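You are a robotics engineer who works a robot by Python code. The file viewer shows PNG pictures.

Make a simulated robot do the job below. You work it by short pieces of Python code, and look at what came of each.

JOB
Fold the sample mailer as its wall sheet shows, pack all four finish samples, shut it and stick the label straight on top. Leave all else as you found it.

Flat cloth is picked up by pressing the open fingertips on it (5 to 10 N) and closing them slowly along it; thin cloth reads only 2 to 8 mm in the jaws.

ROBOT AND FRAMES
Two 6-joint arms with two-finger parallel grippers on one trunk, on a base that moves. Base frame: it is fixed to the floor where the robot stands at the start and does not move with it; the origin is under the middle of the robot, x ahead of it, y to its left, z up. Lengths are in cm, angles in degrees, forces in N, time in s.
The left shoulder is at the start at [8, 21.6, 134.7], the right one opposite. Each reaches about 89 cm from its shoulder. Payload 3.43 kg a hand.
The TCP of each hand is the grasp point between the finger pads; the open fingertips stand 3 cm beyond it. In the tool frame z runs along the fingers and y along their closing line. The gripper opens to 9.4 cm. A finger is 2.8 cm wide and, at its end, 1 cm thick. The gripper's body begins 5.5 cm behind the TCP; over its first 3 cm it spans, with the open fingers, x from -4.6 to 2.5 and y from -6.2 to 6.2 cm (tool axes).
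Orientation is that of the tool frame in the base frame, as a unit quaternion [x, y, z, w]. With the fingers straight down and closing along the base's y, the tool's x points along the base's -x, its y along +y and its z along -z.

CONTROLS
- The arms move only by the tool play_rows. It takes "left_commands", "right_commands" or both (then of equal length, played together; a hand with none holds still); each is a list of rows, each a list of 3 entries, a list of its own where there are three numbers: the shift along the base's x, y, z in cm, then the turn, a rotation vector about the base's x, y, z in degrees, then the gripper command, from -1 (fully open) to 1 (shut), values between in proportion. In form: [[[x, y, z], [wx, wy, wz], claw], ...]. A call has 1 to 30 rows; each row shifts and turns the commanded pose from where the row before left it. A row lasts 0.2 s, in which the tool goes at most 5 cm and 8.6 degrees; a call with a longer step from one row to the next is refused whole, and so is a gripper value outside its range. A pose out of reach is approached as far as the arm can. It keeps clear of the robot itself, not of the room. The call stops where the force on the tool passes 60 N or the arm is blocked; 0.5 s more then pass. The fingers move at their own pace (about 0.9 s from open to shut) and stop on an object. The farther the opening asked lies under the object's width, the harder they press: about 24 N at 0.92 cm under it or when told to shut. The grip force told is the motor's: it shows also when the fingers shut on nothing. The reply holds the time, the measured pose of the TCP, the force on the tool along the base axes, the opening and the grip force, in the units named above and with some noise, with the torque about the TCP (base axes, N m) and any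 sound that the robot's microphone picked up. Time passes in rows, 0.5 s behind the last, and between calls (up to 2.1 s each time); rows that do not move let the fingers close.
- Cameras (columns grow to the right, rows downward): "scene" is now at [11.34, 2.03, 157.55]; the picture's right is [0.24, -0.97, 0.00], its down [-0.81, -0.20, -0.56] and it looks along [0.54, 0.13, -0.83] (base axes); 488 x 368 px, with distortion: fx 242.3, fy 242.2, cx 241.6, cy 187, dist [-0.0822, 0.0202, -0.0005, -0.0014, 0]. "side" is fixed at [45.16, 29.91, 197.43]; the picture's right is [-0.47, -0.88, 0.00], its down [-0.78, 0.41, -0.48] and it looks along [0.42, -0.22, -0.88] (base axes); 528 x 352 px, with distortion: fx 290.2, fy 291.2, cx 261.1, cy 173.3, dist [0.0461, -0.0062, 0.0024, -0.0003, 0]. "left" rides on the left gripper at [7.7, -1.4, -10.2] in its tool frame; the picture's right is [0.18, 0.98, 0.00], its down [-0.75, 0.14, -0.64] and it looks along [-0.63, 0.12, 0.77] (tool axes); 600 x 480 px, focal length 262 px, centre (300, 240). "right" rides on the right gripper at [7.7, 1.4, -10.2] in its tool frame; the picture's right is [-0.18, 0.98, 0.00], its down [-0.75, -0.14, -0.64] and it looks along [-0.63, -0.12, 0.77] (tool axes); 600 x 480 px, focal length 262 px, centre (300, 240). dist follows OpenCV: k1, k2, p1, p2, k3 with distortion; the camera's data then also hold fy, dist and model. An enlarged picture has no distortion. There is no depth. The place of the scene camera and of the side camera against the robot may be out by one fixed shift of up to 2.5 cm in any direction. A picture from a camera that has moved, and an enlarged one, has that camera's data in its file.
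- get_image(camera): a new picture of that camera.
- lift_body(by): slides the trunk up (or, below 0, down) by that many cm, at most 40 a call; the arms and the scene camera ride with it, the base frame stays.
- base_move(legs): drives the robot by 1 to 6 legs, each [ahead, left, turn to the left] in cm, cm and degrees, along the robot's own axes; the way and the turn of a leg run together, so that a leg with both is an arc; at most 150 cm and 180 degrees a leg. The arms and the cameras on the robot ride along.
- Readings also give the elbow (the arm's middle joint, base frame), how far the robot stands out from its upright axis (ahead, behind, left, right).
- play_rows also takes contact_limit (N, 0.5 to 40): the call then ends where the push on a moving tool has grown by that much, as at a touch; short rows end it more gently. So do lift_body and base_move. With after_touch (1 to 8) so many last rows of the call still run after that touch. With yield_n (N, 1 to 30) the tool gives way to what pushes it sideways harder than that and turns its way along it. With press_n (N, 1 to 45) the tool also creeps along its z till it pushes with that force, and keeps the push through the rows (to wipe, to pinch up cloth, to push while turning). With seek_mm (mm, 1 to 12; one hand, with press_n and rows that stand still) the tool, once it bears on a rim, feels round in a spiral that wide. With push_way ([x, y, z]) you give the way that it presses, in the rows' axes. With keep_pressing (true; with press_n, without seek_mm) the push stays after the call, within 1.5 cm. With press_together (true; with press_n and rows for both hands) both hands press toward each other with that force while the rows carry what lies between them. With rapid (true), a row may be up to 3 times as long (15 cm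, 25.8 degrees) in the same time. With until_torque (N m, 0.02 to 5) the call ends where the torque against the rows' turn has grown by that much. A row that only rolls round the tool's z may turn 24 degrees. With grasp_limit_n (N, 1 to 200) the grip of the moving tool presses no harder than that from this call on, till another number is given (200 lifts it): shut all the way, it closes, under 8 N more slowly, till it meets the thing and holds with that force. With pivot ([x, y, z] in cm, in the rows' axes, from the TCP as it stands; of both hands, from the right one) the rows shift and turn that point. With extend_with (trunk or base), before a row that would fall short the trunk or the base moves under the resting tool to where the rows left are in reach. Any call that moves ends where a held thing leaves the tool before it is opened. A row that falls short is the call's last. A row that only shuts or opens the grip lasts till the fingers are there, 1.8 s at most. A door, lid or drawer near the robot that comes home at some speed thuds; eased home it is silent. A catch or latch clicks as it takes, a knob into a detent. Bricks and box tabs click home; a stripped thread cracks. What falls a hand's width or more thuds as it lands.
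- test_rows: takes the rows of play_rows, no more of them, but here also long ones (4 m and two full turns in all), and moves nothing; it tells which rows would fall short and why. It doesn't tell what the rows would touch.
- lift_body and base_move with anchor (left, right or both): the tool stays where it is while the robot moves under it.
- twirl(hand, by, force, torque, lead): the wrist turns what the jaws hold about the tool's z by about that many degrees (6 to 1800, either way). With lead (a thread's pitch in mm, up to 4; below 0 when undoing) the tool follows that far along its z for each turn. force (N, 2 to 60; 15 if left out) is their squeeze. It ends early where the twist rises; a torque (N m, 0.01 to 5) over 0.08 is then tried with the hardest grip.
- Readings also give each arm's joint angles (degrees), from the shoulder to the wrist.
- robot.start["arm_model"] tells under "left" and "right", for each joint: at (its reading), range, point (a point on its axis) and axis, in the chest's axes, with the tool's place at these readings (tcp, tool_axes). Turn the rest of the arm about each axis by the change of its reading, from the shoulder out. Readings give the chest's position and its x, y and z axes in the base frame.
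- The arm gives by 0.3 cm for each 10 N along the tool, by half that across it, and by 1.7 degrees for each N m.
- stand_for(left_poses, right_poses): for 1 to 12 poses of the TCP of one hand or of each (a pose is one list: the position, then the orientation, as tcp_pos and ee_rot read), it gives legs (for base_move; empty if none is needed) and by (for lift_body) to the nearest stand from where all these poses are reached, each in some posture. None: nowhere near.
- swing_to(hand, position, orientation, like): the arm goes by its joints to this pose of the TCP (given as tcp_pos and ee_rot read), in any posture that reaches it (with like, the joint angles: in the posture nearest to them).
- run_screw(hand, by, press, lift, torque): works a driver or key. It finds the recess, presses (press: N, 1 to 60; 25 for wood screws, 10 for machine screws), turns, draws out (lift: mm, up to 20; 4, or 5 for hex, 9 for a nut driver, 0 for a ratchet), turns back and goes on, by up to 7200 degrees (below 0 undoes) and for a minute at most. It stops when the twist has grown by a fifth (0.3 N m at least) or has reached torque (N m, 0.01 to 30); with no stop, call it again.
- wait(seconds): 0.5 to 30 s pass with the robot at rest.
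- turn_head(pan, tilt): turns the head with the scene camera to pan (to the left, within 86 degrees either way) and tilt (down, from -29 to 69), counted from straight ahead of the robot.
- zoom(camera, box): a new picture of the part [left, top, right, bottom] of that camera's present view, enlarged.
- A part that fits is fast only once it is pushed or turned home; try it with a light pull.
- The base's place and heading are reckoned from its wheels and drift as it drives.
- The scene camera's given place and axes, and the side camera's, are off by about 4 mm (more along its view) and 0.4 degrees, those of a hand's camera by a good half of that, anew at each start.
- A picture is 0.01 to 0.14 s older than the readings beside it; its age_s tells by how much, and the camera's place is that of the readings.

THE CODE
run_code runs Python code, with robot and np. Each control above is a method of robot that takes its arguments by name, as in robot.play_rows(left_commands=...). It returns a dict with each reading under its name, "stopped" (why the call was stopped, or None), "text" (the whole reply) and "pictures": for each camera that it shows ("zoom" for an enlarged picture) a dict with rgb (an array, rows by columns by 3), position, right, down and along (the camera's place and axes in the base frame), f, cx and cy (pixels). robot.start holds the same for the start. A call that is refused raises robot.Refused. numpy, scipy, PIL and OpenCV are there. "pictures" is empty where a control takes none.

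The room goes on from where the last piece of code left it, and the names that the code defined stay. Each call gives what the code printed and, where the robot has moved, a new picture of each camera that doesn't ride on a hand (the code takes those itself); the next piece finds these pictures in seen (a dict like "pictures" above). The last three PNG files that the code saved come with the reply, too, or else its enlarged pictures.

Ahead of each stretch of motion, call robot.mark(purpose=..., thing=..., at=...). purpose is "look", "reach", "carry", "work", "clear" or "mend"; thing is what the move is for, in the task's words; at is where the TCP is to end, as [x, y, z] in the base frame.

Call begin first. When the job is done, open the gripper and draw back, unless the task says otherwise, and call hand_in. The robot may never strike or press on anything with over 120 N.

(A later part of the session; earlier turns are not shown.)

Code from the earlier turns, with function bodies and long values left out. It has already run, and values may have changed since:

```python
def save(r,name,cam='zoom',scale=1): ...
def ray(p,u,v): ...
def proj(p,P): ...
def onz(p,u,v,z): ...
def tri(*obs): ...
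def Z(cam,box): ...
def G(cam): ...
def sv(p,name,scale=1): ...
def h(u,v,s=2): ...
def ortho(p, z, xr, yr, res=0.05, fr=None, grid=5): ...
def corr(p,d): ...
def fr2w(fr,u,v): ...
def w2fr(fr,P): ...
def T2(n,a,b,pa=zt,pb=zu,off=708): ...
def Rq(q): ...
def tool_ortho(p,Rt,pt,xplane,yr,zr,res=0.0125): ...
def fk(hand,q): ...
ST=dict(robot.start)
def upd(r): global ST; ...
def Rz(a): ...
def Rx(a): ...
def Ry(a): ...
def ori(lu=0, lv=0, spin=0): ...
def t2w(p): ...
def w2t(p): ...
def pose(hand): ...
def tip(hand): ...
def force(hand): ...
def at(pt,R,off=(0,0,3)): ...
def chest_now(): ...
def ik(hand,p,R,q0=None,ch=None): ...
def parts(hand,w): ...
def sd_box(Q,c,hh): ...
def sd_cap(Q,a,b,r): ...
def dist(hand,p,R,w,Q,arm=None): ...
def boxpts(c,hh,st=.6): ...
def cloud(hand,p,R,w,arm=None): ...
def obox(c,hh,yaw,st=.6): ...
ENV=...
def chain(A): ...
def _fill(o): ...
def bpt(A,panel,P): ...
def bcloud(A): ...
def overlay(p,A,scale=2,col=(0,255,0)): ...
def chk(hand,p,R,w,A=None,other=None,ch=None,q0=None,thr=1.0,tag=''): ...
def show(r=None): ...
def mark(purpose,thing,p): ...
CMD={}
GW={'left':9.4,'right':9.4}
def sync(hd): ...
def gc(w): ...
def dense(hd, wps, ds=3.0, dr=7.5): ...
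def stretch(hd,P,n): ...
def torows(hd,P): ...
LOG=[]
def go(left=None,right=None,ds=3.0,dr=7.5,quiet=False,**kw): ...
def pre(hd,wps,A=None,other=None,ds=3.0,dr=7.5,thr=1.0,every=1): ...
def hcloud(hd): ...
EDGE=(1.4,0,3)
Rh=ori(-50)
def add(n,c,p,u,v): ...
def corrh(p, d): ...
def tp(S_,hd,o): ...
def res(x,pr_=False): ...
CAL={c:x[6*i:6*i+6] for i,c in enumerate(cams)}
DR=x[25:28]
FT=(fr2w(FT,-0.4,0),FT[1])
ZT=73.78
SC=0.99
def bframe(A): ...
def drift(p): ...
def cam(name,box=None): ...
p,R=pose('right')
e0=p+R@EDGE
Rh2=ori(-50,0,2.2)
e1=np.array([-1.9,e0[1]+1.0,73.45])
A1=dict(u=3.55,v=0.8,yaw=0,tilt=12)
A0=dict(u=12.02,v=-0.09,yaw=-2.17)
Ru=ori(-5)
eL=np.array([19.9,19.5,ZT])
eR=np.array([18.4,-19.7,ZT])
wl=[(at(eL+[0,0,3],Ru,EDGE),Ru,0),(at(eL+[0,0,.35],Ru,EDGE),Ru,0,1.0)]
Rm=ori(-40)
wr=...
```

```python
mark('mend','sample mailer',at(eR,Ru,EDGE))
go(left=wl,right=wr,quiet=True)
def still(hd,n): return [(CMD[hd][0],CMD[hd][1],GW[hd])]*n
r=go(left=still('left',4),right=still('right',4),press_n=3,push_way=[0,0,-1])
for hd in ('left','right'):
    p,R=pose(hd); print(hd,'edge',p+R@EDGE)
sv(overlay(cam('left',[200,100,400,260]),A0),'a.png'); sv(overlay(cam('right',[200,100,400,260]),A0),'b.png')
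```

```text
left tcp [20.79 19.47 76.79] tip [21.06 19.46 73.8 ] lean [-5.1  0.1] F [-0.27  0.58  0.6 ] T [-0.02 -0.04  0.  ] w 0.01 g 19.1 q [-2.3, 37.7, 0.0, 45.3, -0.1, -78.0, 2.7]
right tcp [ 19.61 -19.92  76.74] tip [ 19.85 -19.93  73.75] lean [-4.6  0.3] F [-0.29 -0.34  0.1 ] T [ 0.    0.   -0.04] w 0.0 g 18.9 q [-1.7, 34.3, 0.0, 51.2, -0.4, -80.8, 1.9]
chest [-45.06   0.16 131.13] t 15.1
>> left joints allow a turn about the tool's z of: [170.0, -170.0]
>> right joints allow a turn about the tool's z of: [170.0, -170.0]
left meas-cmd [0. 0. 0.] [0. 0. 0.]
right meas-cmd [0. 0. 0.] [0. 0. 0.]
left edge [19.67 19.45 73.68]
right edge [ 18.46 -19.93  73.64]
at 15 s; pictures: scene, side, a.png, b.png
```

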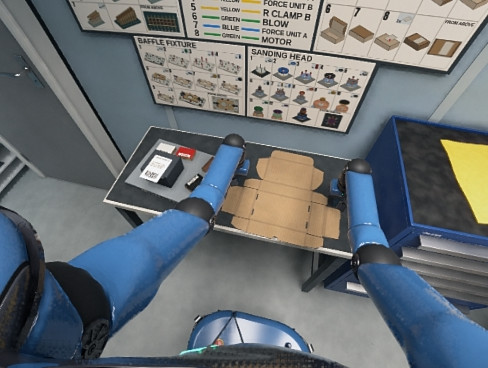

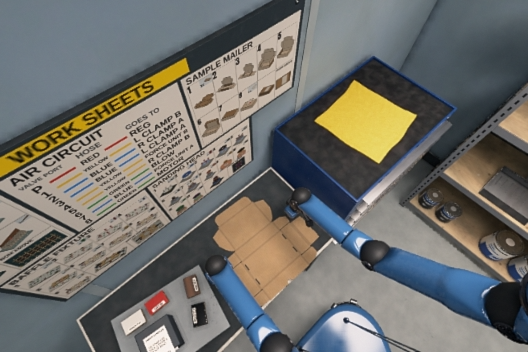

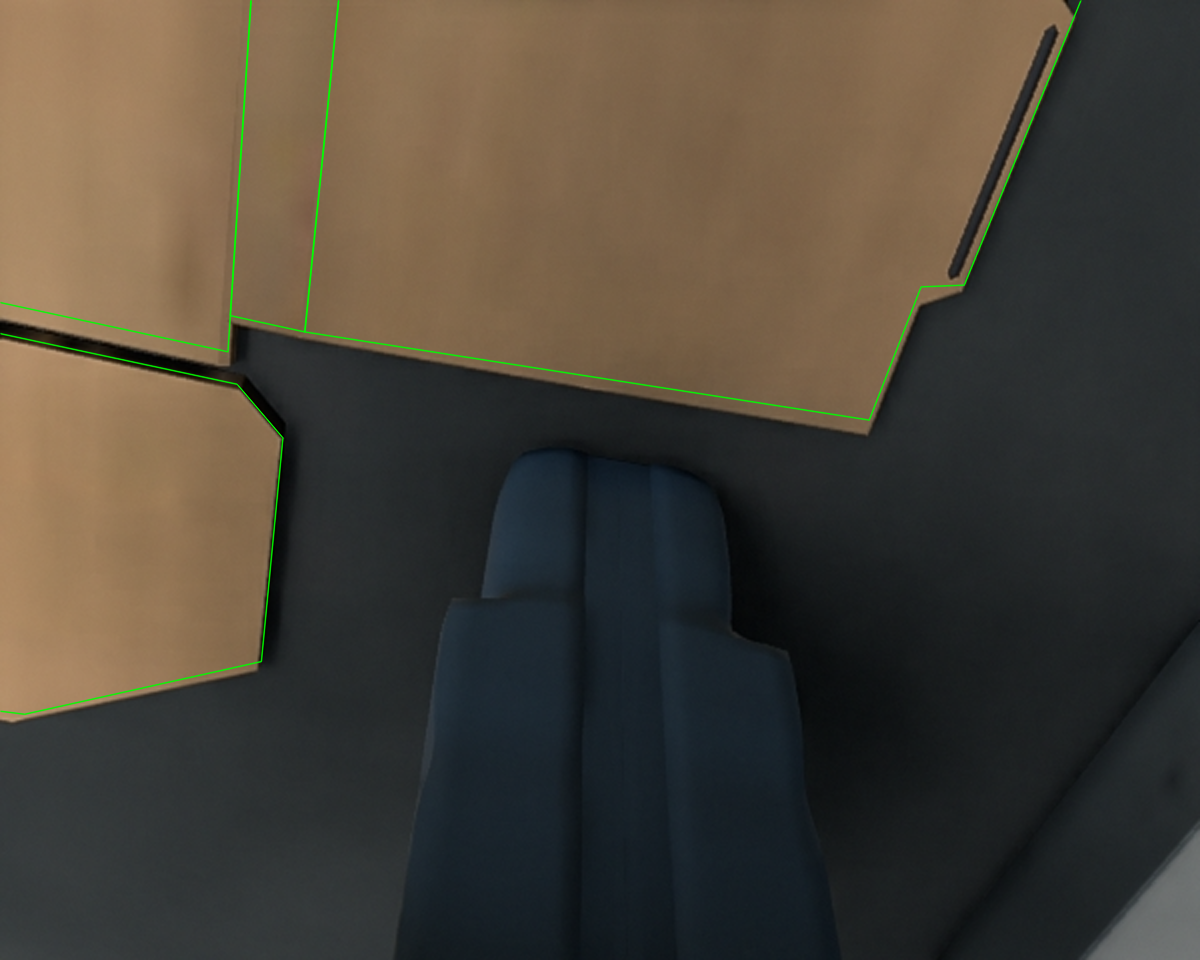

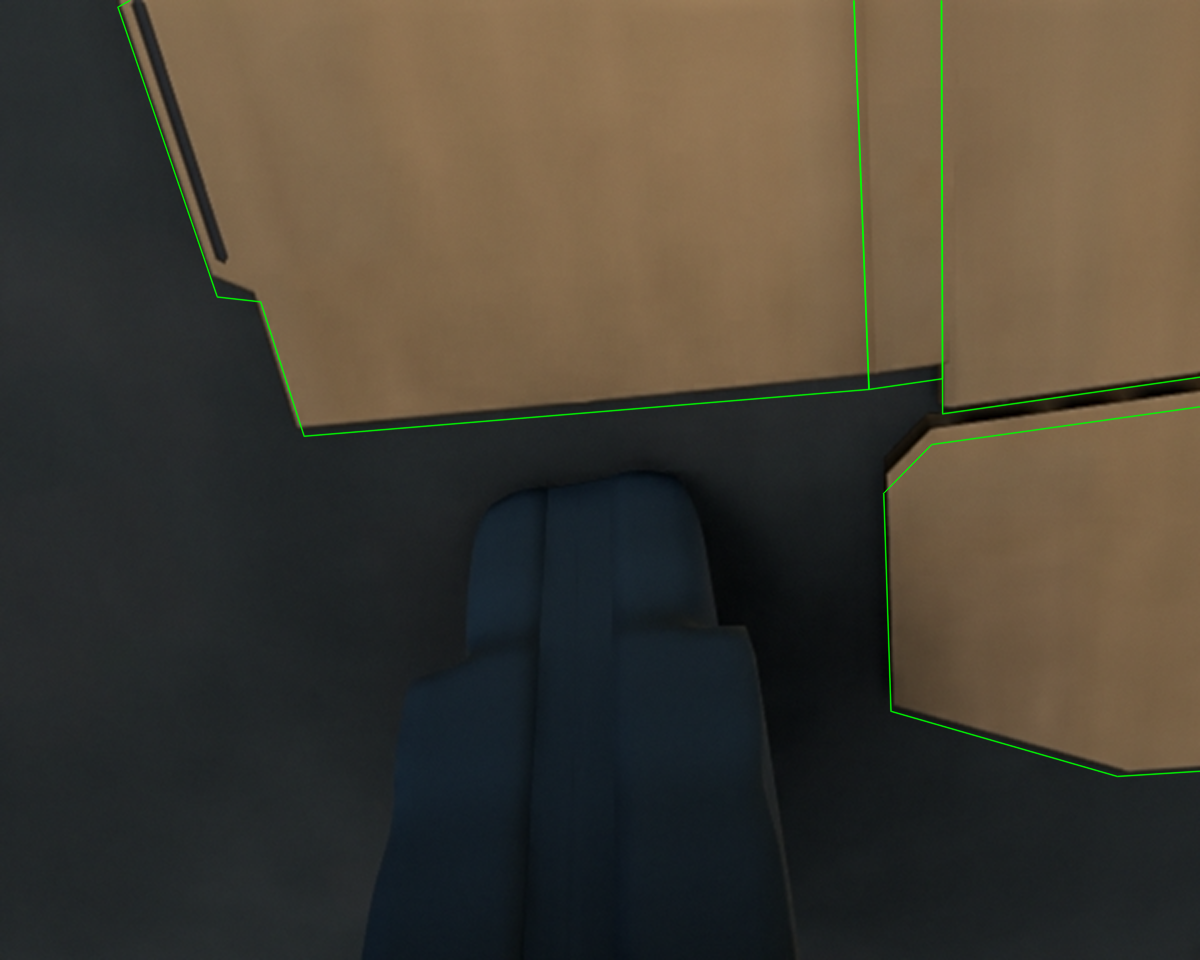

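```python
print(LOG[-1])
mark('work','sample mailer',at([9.85,19.9,ZT],Ru,EDGE))
zl_=(pose('left')[0]+pose('left')[1]@EDGE)[2]; zr_=(pose('right')[0]+pose('right')[1]@EDGE)[2]
r=go(left=[(at([18.7,19.45,zl_],Ru,EDGE),Ru,0,.4),(at([9.9,20.2,zl_],Ru,EDGE),Ru,0,.8)],right=[(at([17.2,-19.8,zr_],Ru,EDGE),Ru,0,.45),(at([9.9,-19.0,zr_],Ru,EDGE),Ru,0,.67)],press_n=3,push_way=[0,0,-1])
for hd in ('left','right'):
    p,R=pose(hd); print(hd,'edge',p+R@EDGE)
A1=dict(u=3.7,v=0.3,yaw=0)
sv(overlay(cam('side',[205,195,355,335]),A1),'a.png'); sv(overlay(cam('left'),A1),'b.png')
```

```text
clock: 15.1
left_tcp_pos: [70.89, 36.13, 76.79]
left_ee_rot: [-0.121, 0.992, 0.004, 0.044]
left_force: [-0.4, 0.5, 0.6]
left_mean force: [0.05, 0.11, 0.08]
left_wrist_torque: [-0.01, -0.04, 0.0]
left_width: 0.01
left_grip_force: 19.1
left_joint angles: [-2.3, 37.7, 0.0, 45.3, -0.1, -78.0, 2.7]
left_elbow: [38.61, 29.67, 104.86]
right_tcp_pos: [78.95, -2.44, 76.74]
right_ee_rot: [-0.115, 0.993, 0.002, 0.04]
right_force: [-0.2, -0.4, 0.1]
right_mean force: [0.01, -0.06, -0.27]
right_wrist_torque: [0.0, 0.0, -0.04]
right_width: 0.0
right_grip_force: 18.9
right_joint angles: [-1.7, 34.3, 0.0, 51.2, -0.4, -80.8, 1.9]
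right_elbow: [46.9, -11.03, 103.43]
left joints allow a turn about the tool's z of: [170.0, -170.0]
right joints allow a turn about the tool's z of: [170.0, -170.0]
trunk travel left (down, up): [-64.4, 19.6]
robot x, y, heading: [11.78, 2.18, 13.7]
stands out: [70.0, 40.3, 34.9, 33.8]
chest position: [11.38, 1.96, 131.13]
chest axes: [[0.9724, 0.2335, -0.0004], [-0.2335, 0.9724, 0.0], [0.0003, 0.0001, 1.0]]
head pan, tilt: [13.7, 56.2]
left tcp [10.99 20.25 76.66] tip [11.24 20.27 73.67] lean [-4.8 -0.4] F [ 0.9  -0.11  2.9 ] T [-0.01  0.04  0.01] w 0.01 g 18.8 q [-1.9, 17.4, 0.0, 78.2, -0.4, -90.7, 1.7]
right tcp [ 10.79 -18.89  76.78] tip [ 11.05 -18.88  73.79] lean [-5.1 -0.2] F [ 3.38 -1.33  4.2 ] T [-0.01 -0.05 -0.01] w 0.0 g 19.0 q [-3.0, 17.0, 0.0, 78.7, -0.2, -90.5, 2.6]
chest [-45.     0.14 131.23] t 18.6
>> left joints allow a turn about the tool's z of: [170.0, -170.0]
>> right joints allow a turn about the tool's z of: [170.0, -170.0]
left meas-cmd [0. 0. 0.] [0. 0. 0.]
right meas-cmd [0. 0. 0.] [0. 0. 0.]
left edge [ 9.84 20.28 73.55]
right edge [  9.66 -18.89  73.67]
at 19 s; pictures: scene, side, a.png, b.png
```

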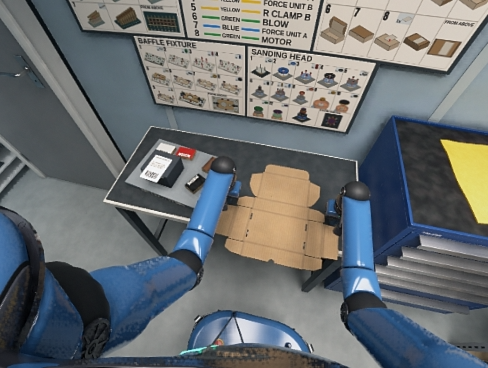

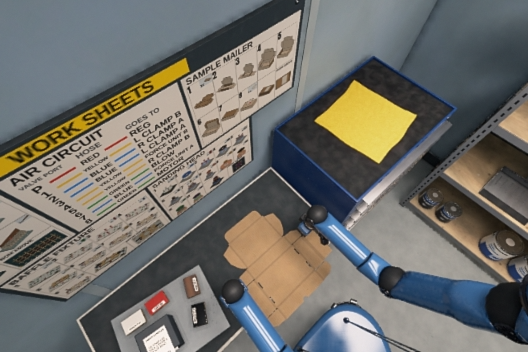

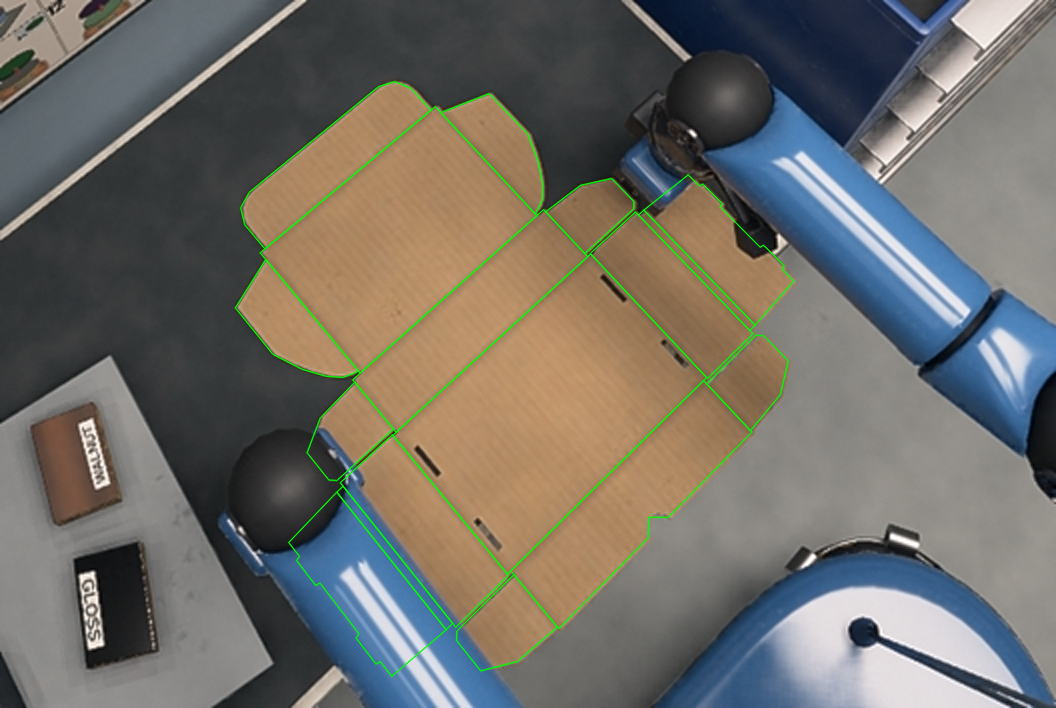

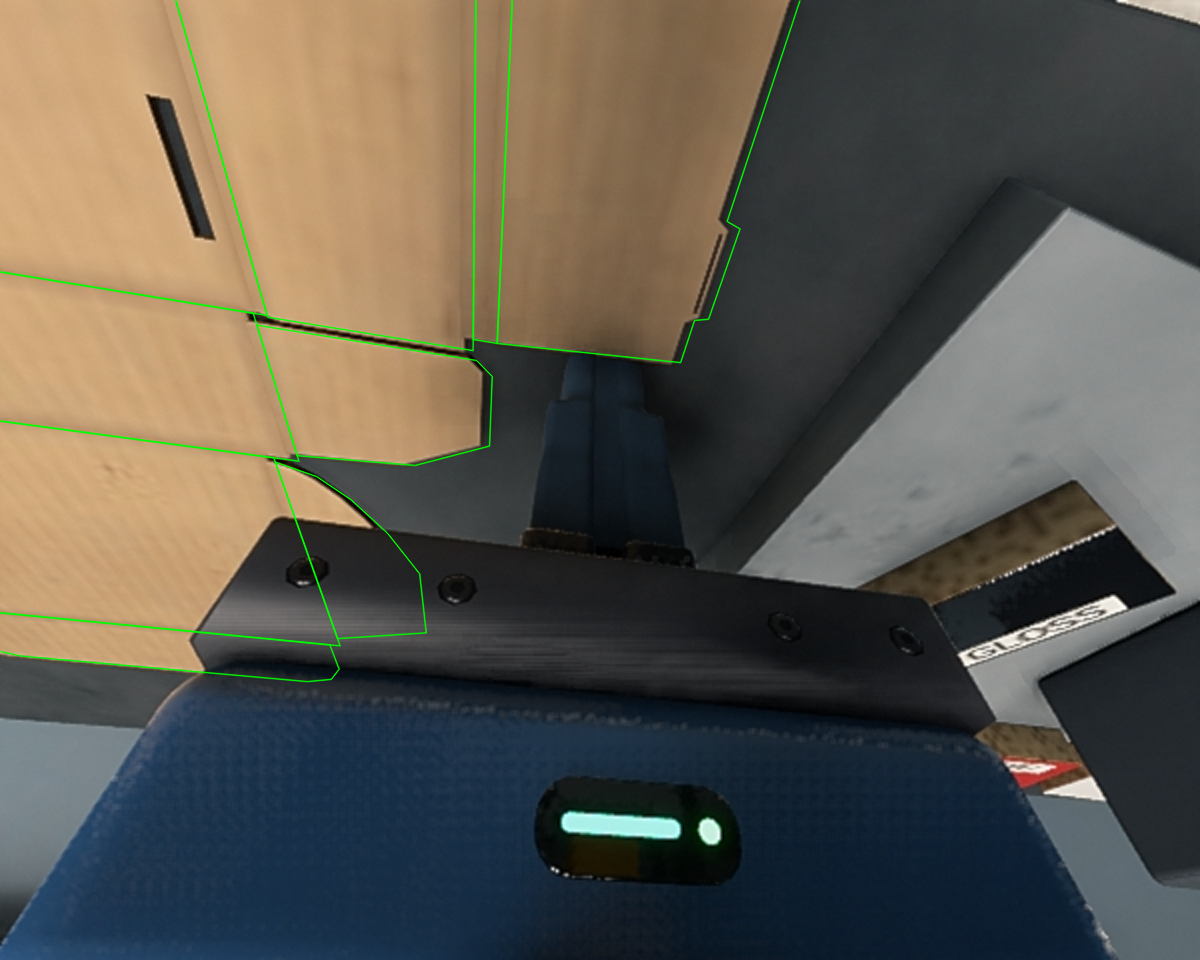

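```python
ZT=73.7; ENV['table']=ENV['table']+[0,0,-.08]
A1=dict(u=3.68,v=0.18,yaw=0)
Rh=ori(-48)
e1=np.array([-1.9,-3.5,73.9])
Rm=ori(-12)
wr=[(at([9.9,-18.9,75.5],Ru,EDGE),Ru,0,1.0),(at([8,-16,78],Rm,EDGE),Rm,1),(at(e1+[0,0,2.2],Rh,EDGE),Rh,5),(at(e1+[0,0,.4],Rh,EDGE),Rh,5,1.0)]
Rl_=ori(-8,42); Rm=ori(-6,12)
wl=[(at([10.3,20.2,75.3],Ru,EDGE),Ru,0,1.0),(at([14,19,77],Rm),Rm,0),(at([18.6,16,76.2],Rl_),Rl_,0),(at([18.6,15.4,74.9],Rl_),Rl_,0,.8)]
pre('right',wr,A1); pre('left',wl,A1)
```

```text
0 right q [ -3  17  80   0 -92   3] err0.0 mg23 table:tipa0.9,tipb0.9 | iR:tipa0.8,tipb0.8
1 right q [ -3  17  81   0 -94   3] err0.0 mg21 
2 right q [ -5  14  89  -1 -94   5] err0.0 mg21 
3 right q [ -7  11  95  -2 -94   7] err0.0 mg21 
4 right q [-11   5 101  -3 -88  11] err0.0 mg27 
5 right q [-16  -1 105  -7 -81  16] err0.0 mg34 
6 right q [-22  -6 108 -11 -74  22] err0.0 mg39 
7 right q [-28 -10 109 -17 -68  30] err0.0 mg38 
8 right q [-36 -13 109 -26 -62  41] err0.0 mg38 
9 right q [-44 -15 108 -37 -59  54] err0.0 mg39 
10 right q [-44 -15 106 -37 -58  55] err0.0 mg41 
11 right q [-44 -15 104 -38 -57  56] err0.0 mg43 base:tipa0.5,tipb0.5
0 left q [ -2  18  79   0 -92   2] err0.0 mg23 table:tipa0.7,tipb0.7 | iL:tipa0.7,tipb0.7
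1 left q [ -2  18  80   0 -93   2] err0.0 mg22 
2 left q [  0  20  79   6 -93   0] err0.0 mg22 
3 left q [  3  21  77  12 -93  -1] err0.0 mg22 
4 left q [  5  23  73  18 -91  -3] err0.0 mg24 
5 left q [  6  25  68  25 -89  -6] err0.0 mg26 
6 left q [  8  27  62  31 -87  -9] err0.0 mg28 
7 left q [  9  30  55  37 -84 -13] err0.0 mg31 
8 left q [ 11  33  46  43 -82 -18] err0.0 mg33 
9 left q [ 10  34  44  43 -81 -19] err0.0 mg34 
10 left q [ 10  34  41  44 -79 -20] err0.0 mg36 table:tipa0.4
at 19 s; pictures: none, as the robot has not moved
```

```python
mark('reach','sample mailer',at(e1,Rh,EDGE))
wl[-1]=(at([18.6,15.4,75.0],Rl_),Rl_,0,.8)
go(left=wl,right=wr,quiet=True)
mark('work','sample mailer',at([-1.85,-3.5,73.35],Rh,EDGE))
r=go(right=[(at([-1.85,-3.5,73.35],Rh,EDGE),Rh,5,.2)]+[(at([-1.85,-3.5,73.35],Rh,EDGE),Rh,5)]*2,contact_limit=20)
print(ST.get('right_mean force'))
p,R=pose('right'); print('edge',p+R@EDGE)
A1t={**A1,'tilt':12}
sv(overlay(cam('side',[205,195,355,335]),A1t),'a.png'); sv(overlay(cam('left'),A1t),'b.png'); sv(overlay(cam('scene',[205,150,345,285]),A1t),'c.png')
```

```text
left tcp [18.29 17.42 77.28] tip [18.67 15.42 75.08] lean [-9.9 42.3] F [ 0.12 -0.34  0.2 ] T [0.03 0.   0.  ] w 0.01 g 19.1 q [10.2, 34.6, 0.0, 41.4, 43.9, -79.3, -20.4]
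right tcp [-3.09 -3.48 76.24] tip [-0.86 -3.48 74.23] lean [-48.    0.1] F [-0.03  0.32  2.4 ] T [-0.05 -0.06  0.04] w 5.04 g 0.4 q [-43.8, -14.8, 0.0, 102.0, -38.7, -55.4, 57.3]
chest [-45.11   0.25 131.17] t 23.0
>> right joints allow a turn about the tool's z of: [110.0, -230.0]
right meas-cmd [ 0.05  0.02 -0.16] [ 0.08 -0.03 -0.15]
[0.01, 0.06, 1.65]
edge [-1.8  -3.48 73.19]
at 23 s; pictures: scene, side, a.png, b.png, c.png
```

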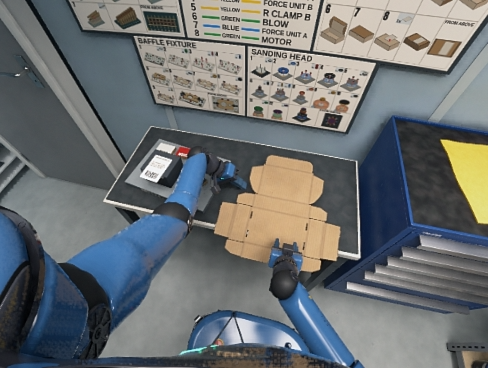

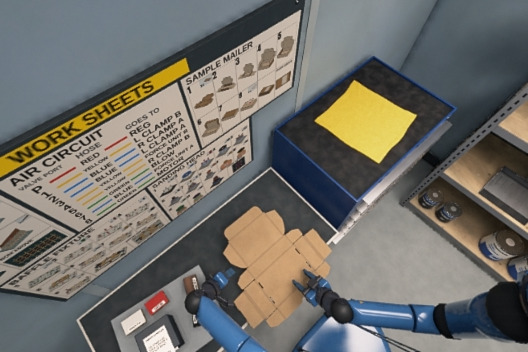

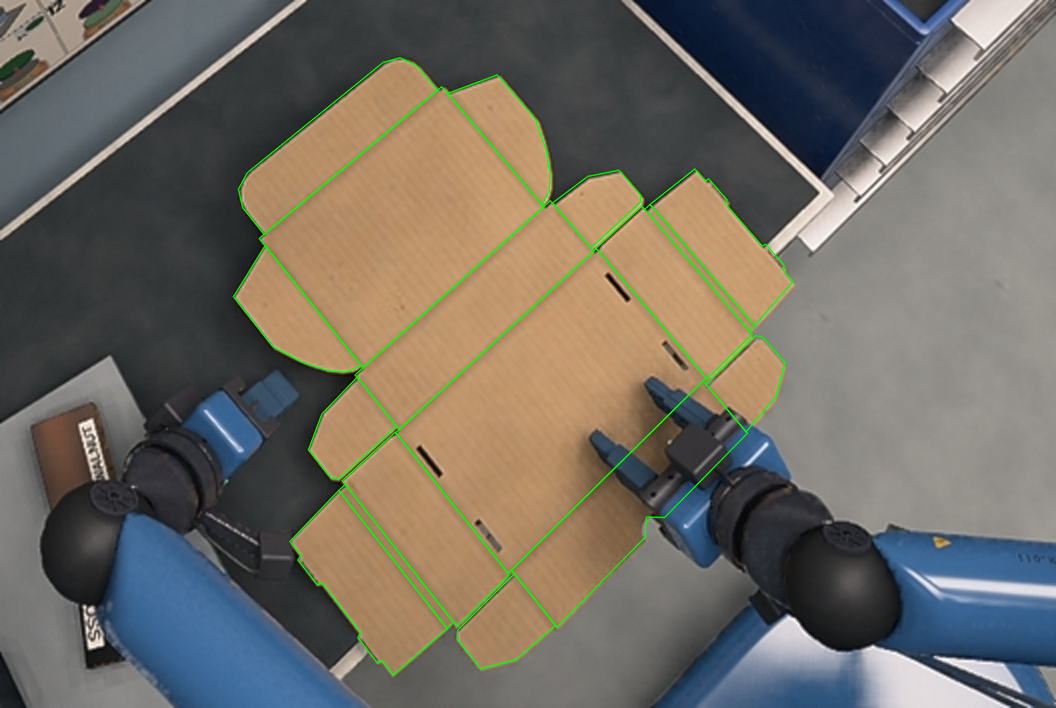

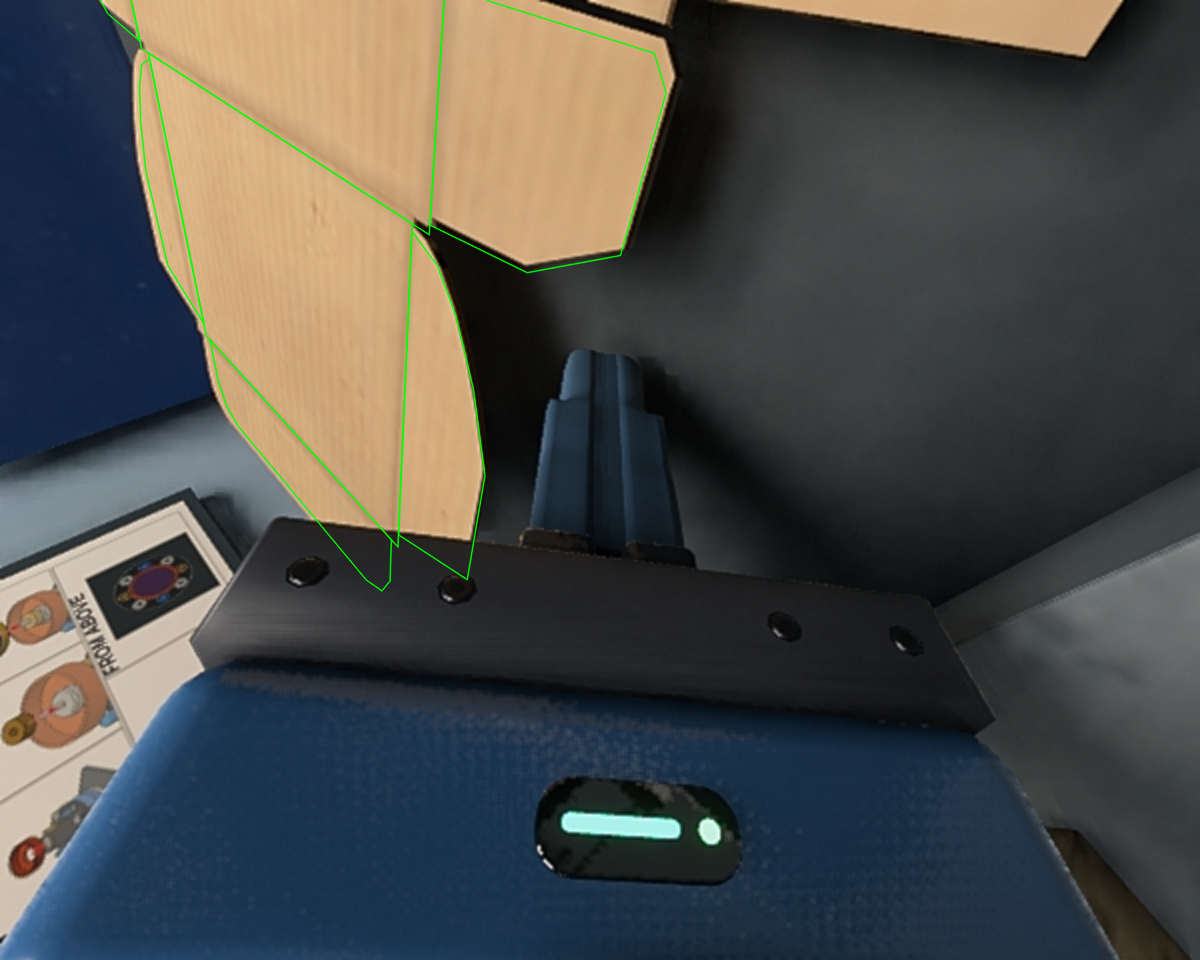

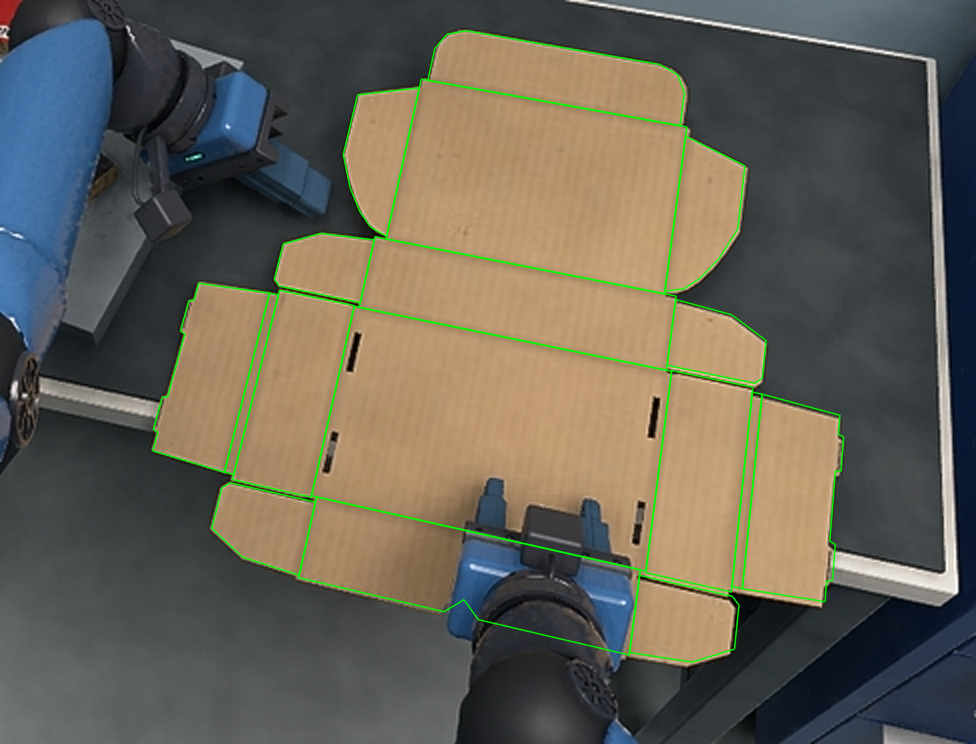

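```python
A1t={**A1,'tilt':17}
Rl2=ori(-6,58)
wl=[(at([18.3,13.5,75.4],ori(-7,50)),ori(-7,50),0,1.0),(at([18.0,10.8,75.8],Rl2),Rl2,0,1.0)]
pre('left',wl,A1t,hcloud('right'))
# fold arc
def clr(hd,p,R,w,A,keys):
    C=bcloud(A); return min(min(dist(hd,p,R,w,C[k]).values()) for k in keys)
Rh=ori(-48); pcH=bpt(A1,'base',[0.3,-3.7,.08]); pH=at(pcH,Rh,EDGE); print(pcH)
oc=cloud('right',pH,Rh,5,ik('right',pH,Rh)[3])
for th in (120,125,130,135): print(th,clr('right',pH,Rh,5,{**A1,'back':th},['lid','tuck','dfR']))
def touch_pose(hd,A,panel,pt,R,w,keys,off=(0,0,3),n=None):
    # put tool point 'off' behind the panel point pt, as near as it goes without cutting the panels
    P=bpt(A,panel,[*pt,0]); nn=bpt(A,panel,[*pt,-1])-P if n is None else np.array(n,float); nn/=np.linalg.norm(nn)
    C=bcloud(A); Q=np.vstack([C[k] for k in keys]); d=6.0
    for _ in range(200):
        c=min(dist(hd,at(P+nn*d,R,off),R,w,Q).values())-0.09
        if c<0.02 or d<-1: break
        d-=max(c*.8,.02)
    return at(P+nn*d,R,off),d
q=None
for th,lu,lv in ((27,-6,58),(45,-2,60),(60,4,60),(75,10,58),(90,14,55),(105,12,50),(118,5,45),(128,0,42)):
    Ab={**A1,'back':th}; R=ori(lu,lv); p,d=touch_pose('left',Ab,'lid',[14.3,9.5],R,0,['lid','dfL','back','ebL'])
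    q,_=chk('left',p,R,0,Ab,oc,q0=q,tag='%d d%.1f %s'%(th,d,p+3*R[:,2]),thr=.5)
```

```text
0 left q [ 10  36  37  48 -79 -22] err0.0 mg35 table:tipa0.7
1 left q [ 10  38  31  52 -79 -26] err0.0 mg29 table:tipa0.8
2 left q [ 10  41  25  55 -78 -29] err0.0 mg23 table:tipa0.9
3 left q [ 10  46  12  59 -75 -35] err0.0 mg10 dfL:finb0.6
4 left q [  9  45  12  61 -76 -35] err0.4 mg10 dfL:tipb1.0,finb0.2
[ 3.98 -3.48 73.87]
120 2.411629768733864
125 1.2546057599400713
130 0.11525932204309353
135 -1.0296596717378055
27 d4.0 [18.85  9.58 73.59] left q [  8  44  12  62 -71 -36] err1.7 mg10 table:tipa-0.4,fina-0.0,tipb-0.0,body0.1 | dfL:finb0.1
45 d4.0 [18.48  9.58 76.24] left q [  8  46  12  61 -77 -32] err1.4 mg10 dfL:finb0.1,body0.2
60 d3.2 [16.85  9.59 78.68] left q [  8  48  12  58 -84 -28] err0.6 mg10 dfL:finb0.1,body0.1
75 d3.2 [15.38  9.58 80.18] left q [  8  50  12  55 -89 -23] err0.1 mg10 dfL:body0.1
90 d1.5 [11.9   9.59 81.26] left q [   7   35   45   53 -102   -7] err0.0 mg13 lid:tipa0.1,tipb0.2 | dfL:tipa0.1,tipb0.2
105 d1.6 [ 9.96  9.58 81.42] left q [   6   28   61   49 -104   -1] err0.0 mg11 lid:tipa0.2,tipb0.3 | dfL:tipa0.1,tipb0.4
118 d1.6 [ 8.25  9.58 81.13] left q [   5   19   76   45 -102    2] err0.0 mg13 lid:tipa0.2,tipb0.5 | dfL:tipa0.1
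128 d1.6 [ 6.98  9.59 80.64] left q [   5   14   85   43 -100    3] err0.0 mg15 lid:tipa0.2 | dfL:tipa0.1
at 23 s; pictures: none, as the robot has not moved
```

```python
Rl2=ori(-12,52)
wl=[(at([18.4,13.3,75.2],ori(-10,47)),ori(-10,47),0,1.0),(at([18.2,11.2,75.3],Rl2),Rl2,0,1.0)]
pre('left',wl,A1t,hcloud('right'))
for th in (20,25,30,35): print(th,clr('left',wl[-1][0],Rl2,0,{**A1,'back':th},['lid','dfL']))
q=None; arc=[]
for th,lu,lv,v in ((40,-8,52,11.0),(52,-3,52,10.5),(64,3,52,10),(76,9,52,9.5),(88,12,50,9.2),(100,10,48,9),(110,6,45,9),(118,3,43,9),(126,0,42,9)):
    Ab={**A1,'back':th}; R=ori(lu,lv); p,d=touch_pose('left',Ab,'lid',[14.3,v],R,0,['lid','dfL','back','ebL']); arc.append((th,p,R))
    q,_=chk('left',p,R,0,Ab,oc,q0=q,tag='%d d%.1f %s'%(th,d,p+3*R[:,2]),thr=.5)
```

```text
0 left q [ 10  34  42  47 -79 -21] err0.0 mg36 table:tipa0.6
1 left q [  9  33  41  49 -78 -22] err0.0 mg37 table:tipa0.6
2 left q [  9  33  41  52 -77 -23] err0.0 mg38 table:tipa0.6 | dfL:finb0.9
3 left q [  9  33  40  56 -76 -25] err0.0 mg38 table:tipa0.6 | dfL:finb0.3
20 -0.46677368818298093
25 -0.40408986314599427
30 -0.5281445994906792
35 0.006096609409446785
40 d3.8 [18.53 11.07 75.68] left q [  8  38  32  55 -77 -25] err0.0 mg30 dfL:finb0.1
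52 d6.0 [19.69 10.57 75.99] left q [  7  48  12  54 -74 -29] err0.8 mg10 dfL:body-0.0
64 d6.0 [19.03 10.08 77.88] left q [  7  50  12  52 -79 -24] err0.8 mg10 dfL:body-0.0
76 d3.3 [15.38  9.58 80.24] left q [  6  62 -11  51 -78 -30] err0.0 mg-13 dfL:body0.1
88 d1.5 [12.15  9.29 81.21] left q [  6  69 -27  50 -73 -35] err0.0 mg-29 lid:tipa0.1,tipb0.2 | dfL:tipa0.1,tipb0.3
100 d1.6 [10.63  9.09 81.43] left q [  5  74 -38  52 -66 -40] err0.0 mg-40 lid:tipa0.1,tipb0.3 | dfL:tipa0.1
110 d1.6 [ 9.3   9.09 81.36] left q [  5  78 -48  55 -58 -47] err0.0 mg-50 lid:tipa0.1,tipb0.3 | dfL:tipa0.1
118 d1.6 [ 8.28  9.09 81.15] left q [  4  80 -55  59 -52 -53] err0.0 mg-57 lid:tipa0.1,tipb0.4 | dfL:tipa0.1
126 d1.6 [ 7.28  9.09 80.79] left q [  4  81 -60  65 -48 -60] err0.0 mg-62 lid:tipa0.1 | dfL:tipa0.1
at 23 s; pictures: none, as the robot has not moved
```

```python
q=None; arc=[]
for th,lu,lv,v,ul in ((42,-9,52,11.2,14.6),(52,-6,52,11.2,14.8),(64,-1,52,11.2,15),(76,5,50,11.1,15),(88,8,48,10.8,14.8),(100,6,45,10.3,14.6),(110,3,43,10,14.4),(118,0,41,9.8,14.3),(126,-2,40,9.8,14.3)):
    Ab={**A1,'back':th}; R=ori(lu,lv); p,d=touch_pose('left',Ab,'lid',[ul,v],R,0,['lid','dfL','back','ebL']); arc.append((th,p,R))
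    q,_=chk('left',p,R,0,Ab,oc,tag='%d d%.1f %s'%(th,d,p+3*R[:,2]),thr=.5)
```

```text
42 d3.8 [18.7  11.27 76.14] left q [  9  36  35  55 -78 -24] err0.0 mg33 dfL:finb0.1
52 d3.9 [18.31 11.27 77.69] left q [  9  36  39  53 -82 -20] err0.0 mg33 dfL:finb0.1
64 d3.3 [16.91 11.27 79.68] left q [  8  35  45  51 -89 -14] err0.0 mg26 dfL:finb0.1
76 d2.1 [14.41 11.17 81.2 ] left q [  8  32  53  49 -97  -7] err0.0 mg18 dfL:fina0.5,tipb0.4,finb0.1
88 d1.5 [12.15 10.87 81.7 ] left q [   7   29   60   47 -102   -2] err0.0 mg13 lid:tipb0.4 | dfL:tipa0.1,fina0.4,tipb0.1,finb0.4
100 d1.6 [10.58 10.38 81.72] left q [   6   24   70   45 -102    1] err0.0 mg13 lid:tipb0.4 | dfL:tipa0.1,tipb0.3
110 d1.6 [ 9.28 10.08 81.46] left q [   5   20   77   44 -101    2] err0.0 mg14 lid:tipa0.4,tipb0.4 | dfL:tipa0.1,tipb0.4
118 d1.6 [ 8.26  9.88 81.14] left q [   4   16   83   42 -100    3] err0.0 mg15 lid:tipa0.3,tipb0.4 | dfL:tipa0.1,tipb0.4
126 d1.5 [ 7.2   9.88 80.73] left q [  4  13  87  41 -99   3] err0.0 mg16 lid:tipa0.3,tipb0.4 | dfL:tipa0.1,tipb0.4
at 23 s; pictures: none, as the robot has not moved
```

```python
mark('reach','sample mailer',wl[-1][0])
go(left=wl,right=[(at([-1.8,-3.5,73.22],Rh,EDGE),Rh,5,.07)],quiet=True)
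pl=cam('left'); sv(overlay(pl,{**A1,'tilt':16}),'a.png')
mark('work','sample mailer',pH)
go(right=[(at([-1.3,-3.5,74.8],Rh,EDGE),Rh,5,.6),(at([2.8,-3.5,76.0],Rh,EDGE),Rh,5,2.2),(at([3.8,-3.5,75.4],Rh,EDGE),Rh,5,1.2)],quiet=True)
show()
sv(overlay(cam('side',[205,195,355,335]),{**A1,'tilt':15}),'b.png');sv(overlay(cam('left'),{**A1,'tilt':15}),'c.png')
```

```text
left tcp [17.86 13.57 77.02] tip [18.41 11.22 75.24] lean [-17.1  52.9] F [0.12 0.07 0.3 ] T [ 0.01  0.03 -0.01] w 0.01 g 18.7 q [8.8, 32.6, 0.0, 39.2, 55.9, -75.8, -25.5]
right tcp [ 2.47 -3.66 78.34] tip [ 4.69 -3.66 76.33] lean [-47.9   0.1] F [ 0.42 -0.82 -0.9 ] T [-0.   -0.02  0.02] w 4.96 g 0.0 q [-36.0, -8.6, 0.0, 100.3, -32.5, -54.6, 46.5]
chest [-45.06   0.26 131.17] t 25.8
at 26 s; pictures: scene, side, a.png, b.png, c.png
```

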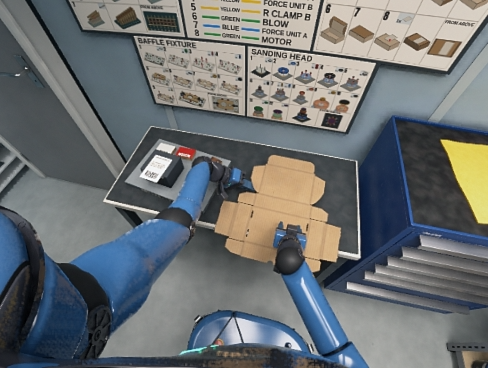

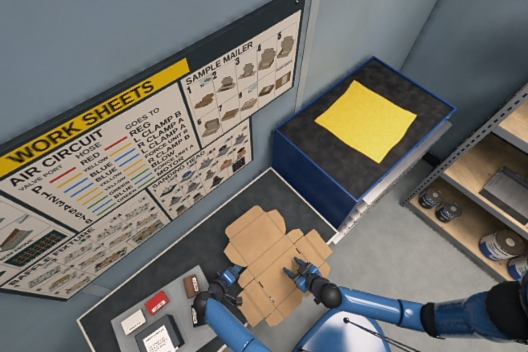

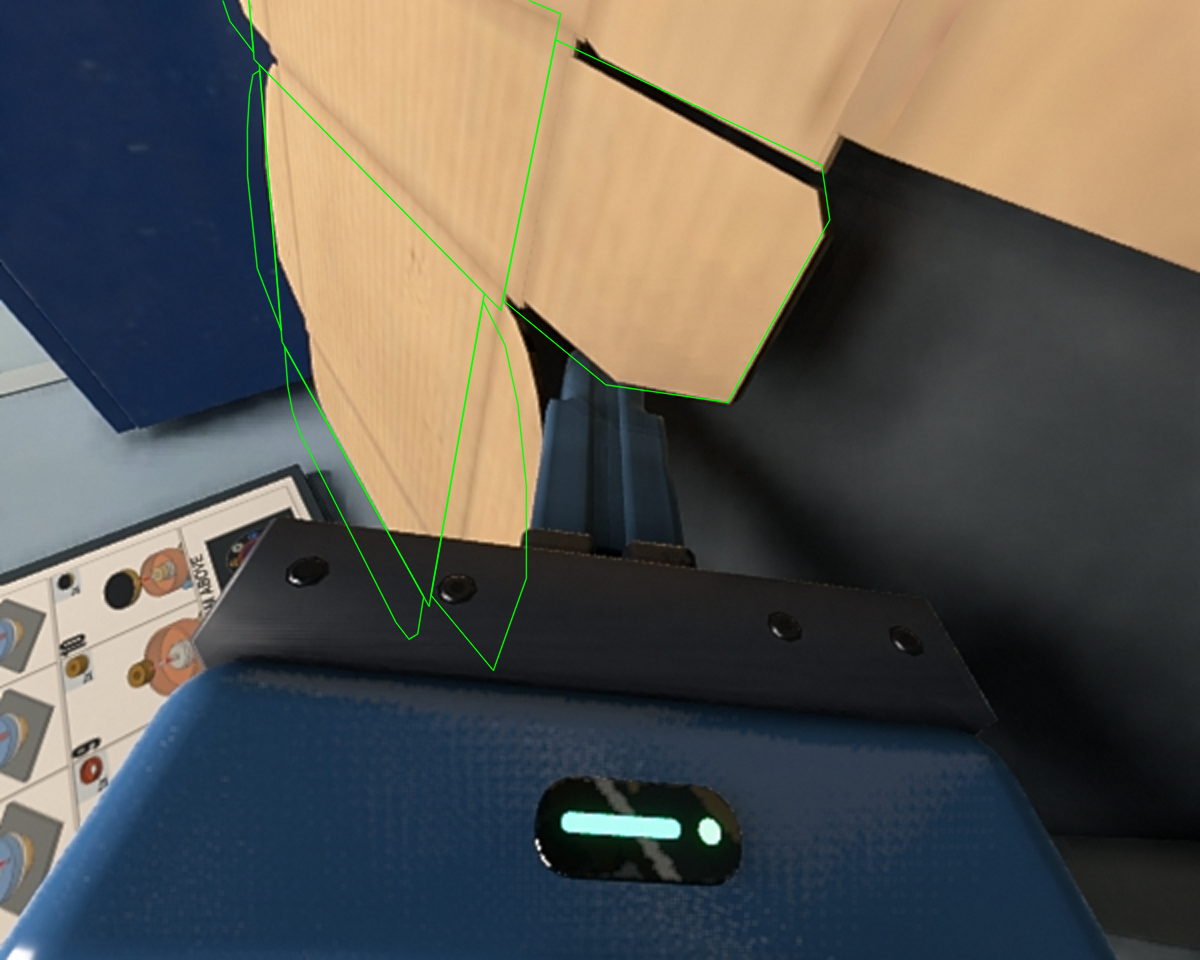

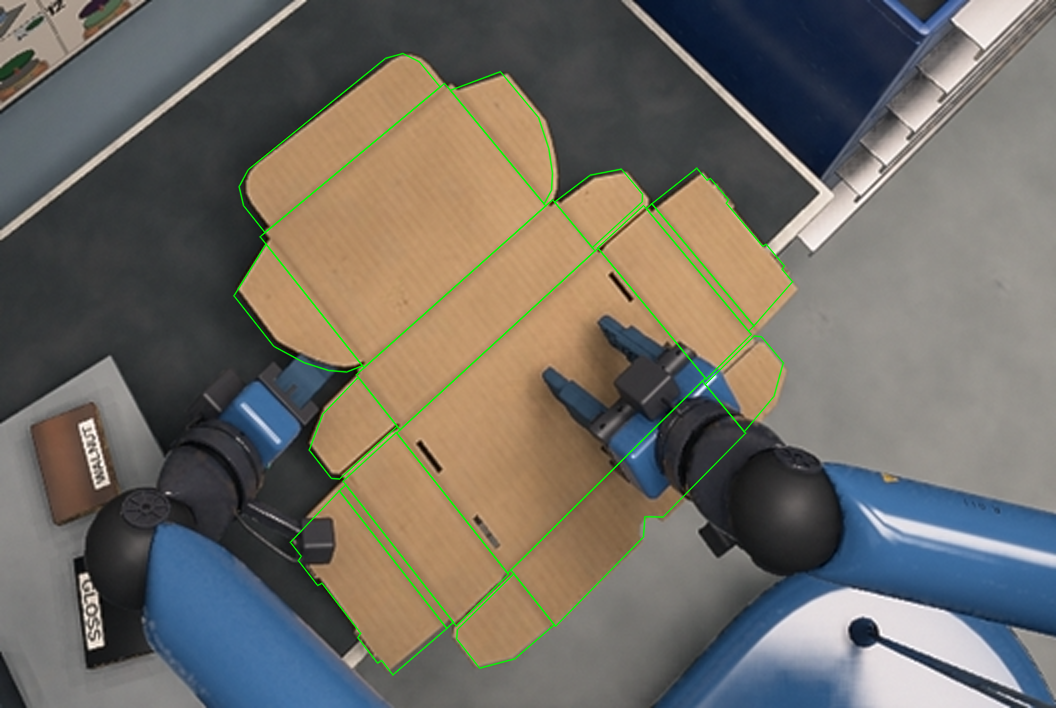

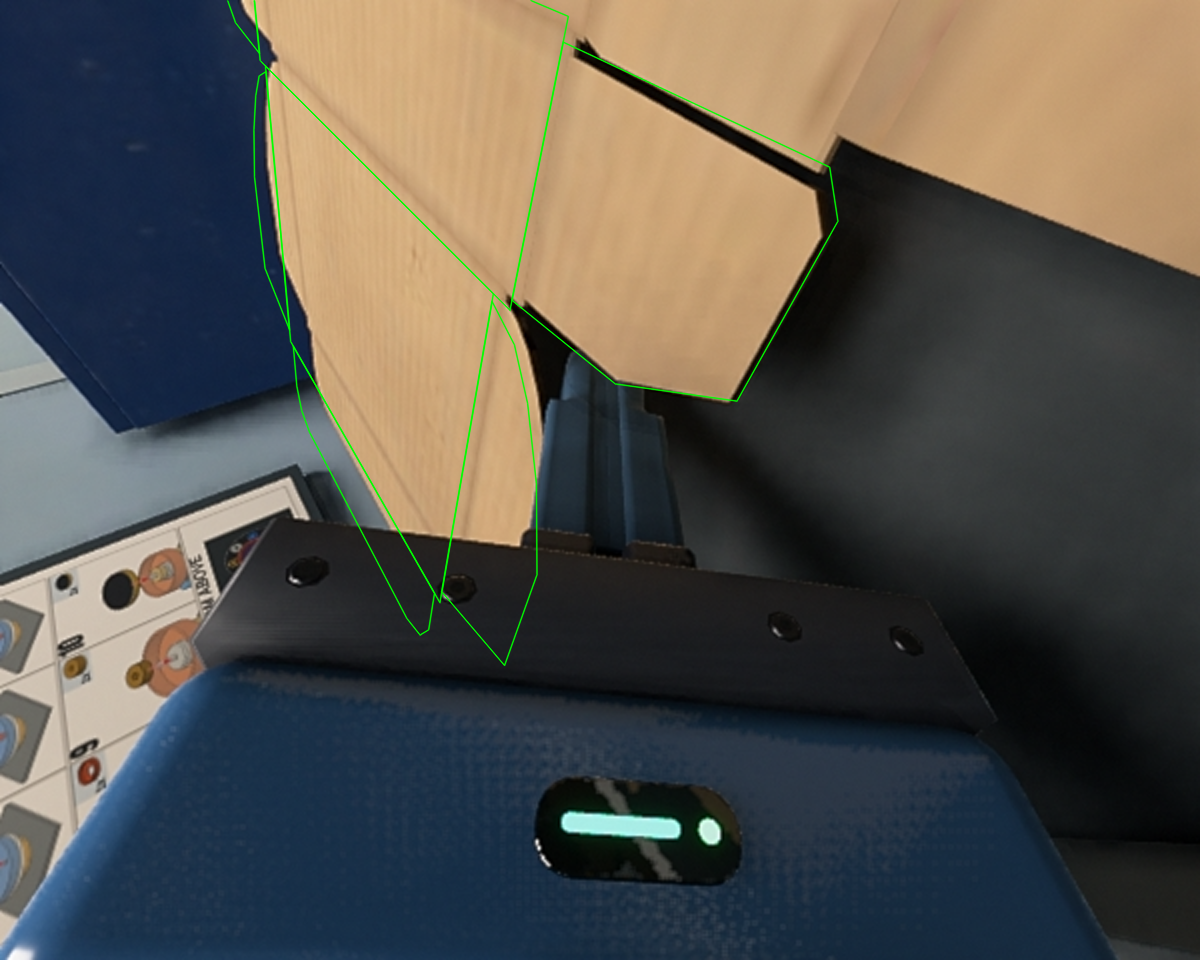

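```python
r=go(right=still('right',9),press_n=14,push_way=[0,0,-1],keep_pressing=True)
print(ST.get('right_mean force'),ST.get('left_mean force'))
p,R=pose('right'); print('edge',p+R@EDGE)
Ab={**A1,'back':33}
sv(overlay(cam('side',[205,195,355,335]),Ab),'a.png');sv(overlay(cam('left'),Ab),'b.png');sv(overlay(cam('right'),Ab),'c.png')
```

```text
left tcp [17.79 13.34 77.05] tip [18.34 10.99 75.27] lean [-17.1  52.9] F [-1.12  0.06 -2.1 ] T [-0.01  0.02  0.01] w 0.01 g 18.4 q [8.7, 32.7, 0.0, 39.0, 55.9, -75.8, -25.6]
right tcp [ 2.54 -3.71 77.17] tip [ 4.79 -3.72 75.19] lean [-48.8   0.1] F [ 0.68 -2.32 13.6 ] T [-0.12 -0.18 -0.01] w 4.99 g 0.6 q [-36.2, -8.4, 0.0, 97.6, -34.4, -52.1, 48.8]
chest [-45.06   0.12 131.16] t 27.8
>> right joints allow a turn about the tool's z of: [120.0, -220.0]
right meas-cmd [0. 0. 0.] [0. 0. 0.]
[1.06, -1.68, 9.7] [-0.29, 0.35, -1.81]
edge [ 3.87 -3.71 74.14]
at 28 s; pictures: scene, side, a.png, b.png, c.png
```

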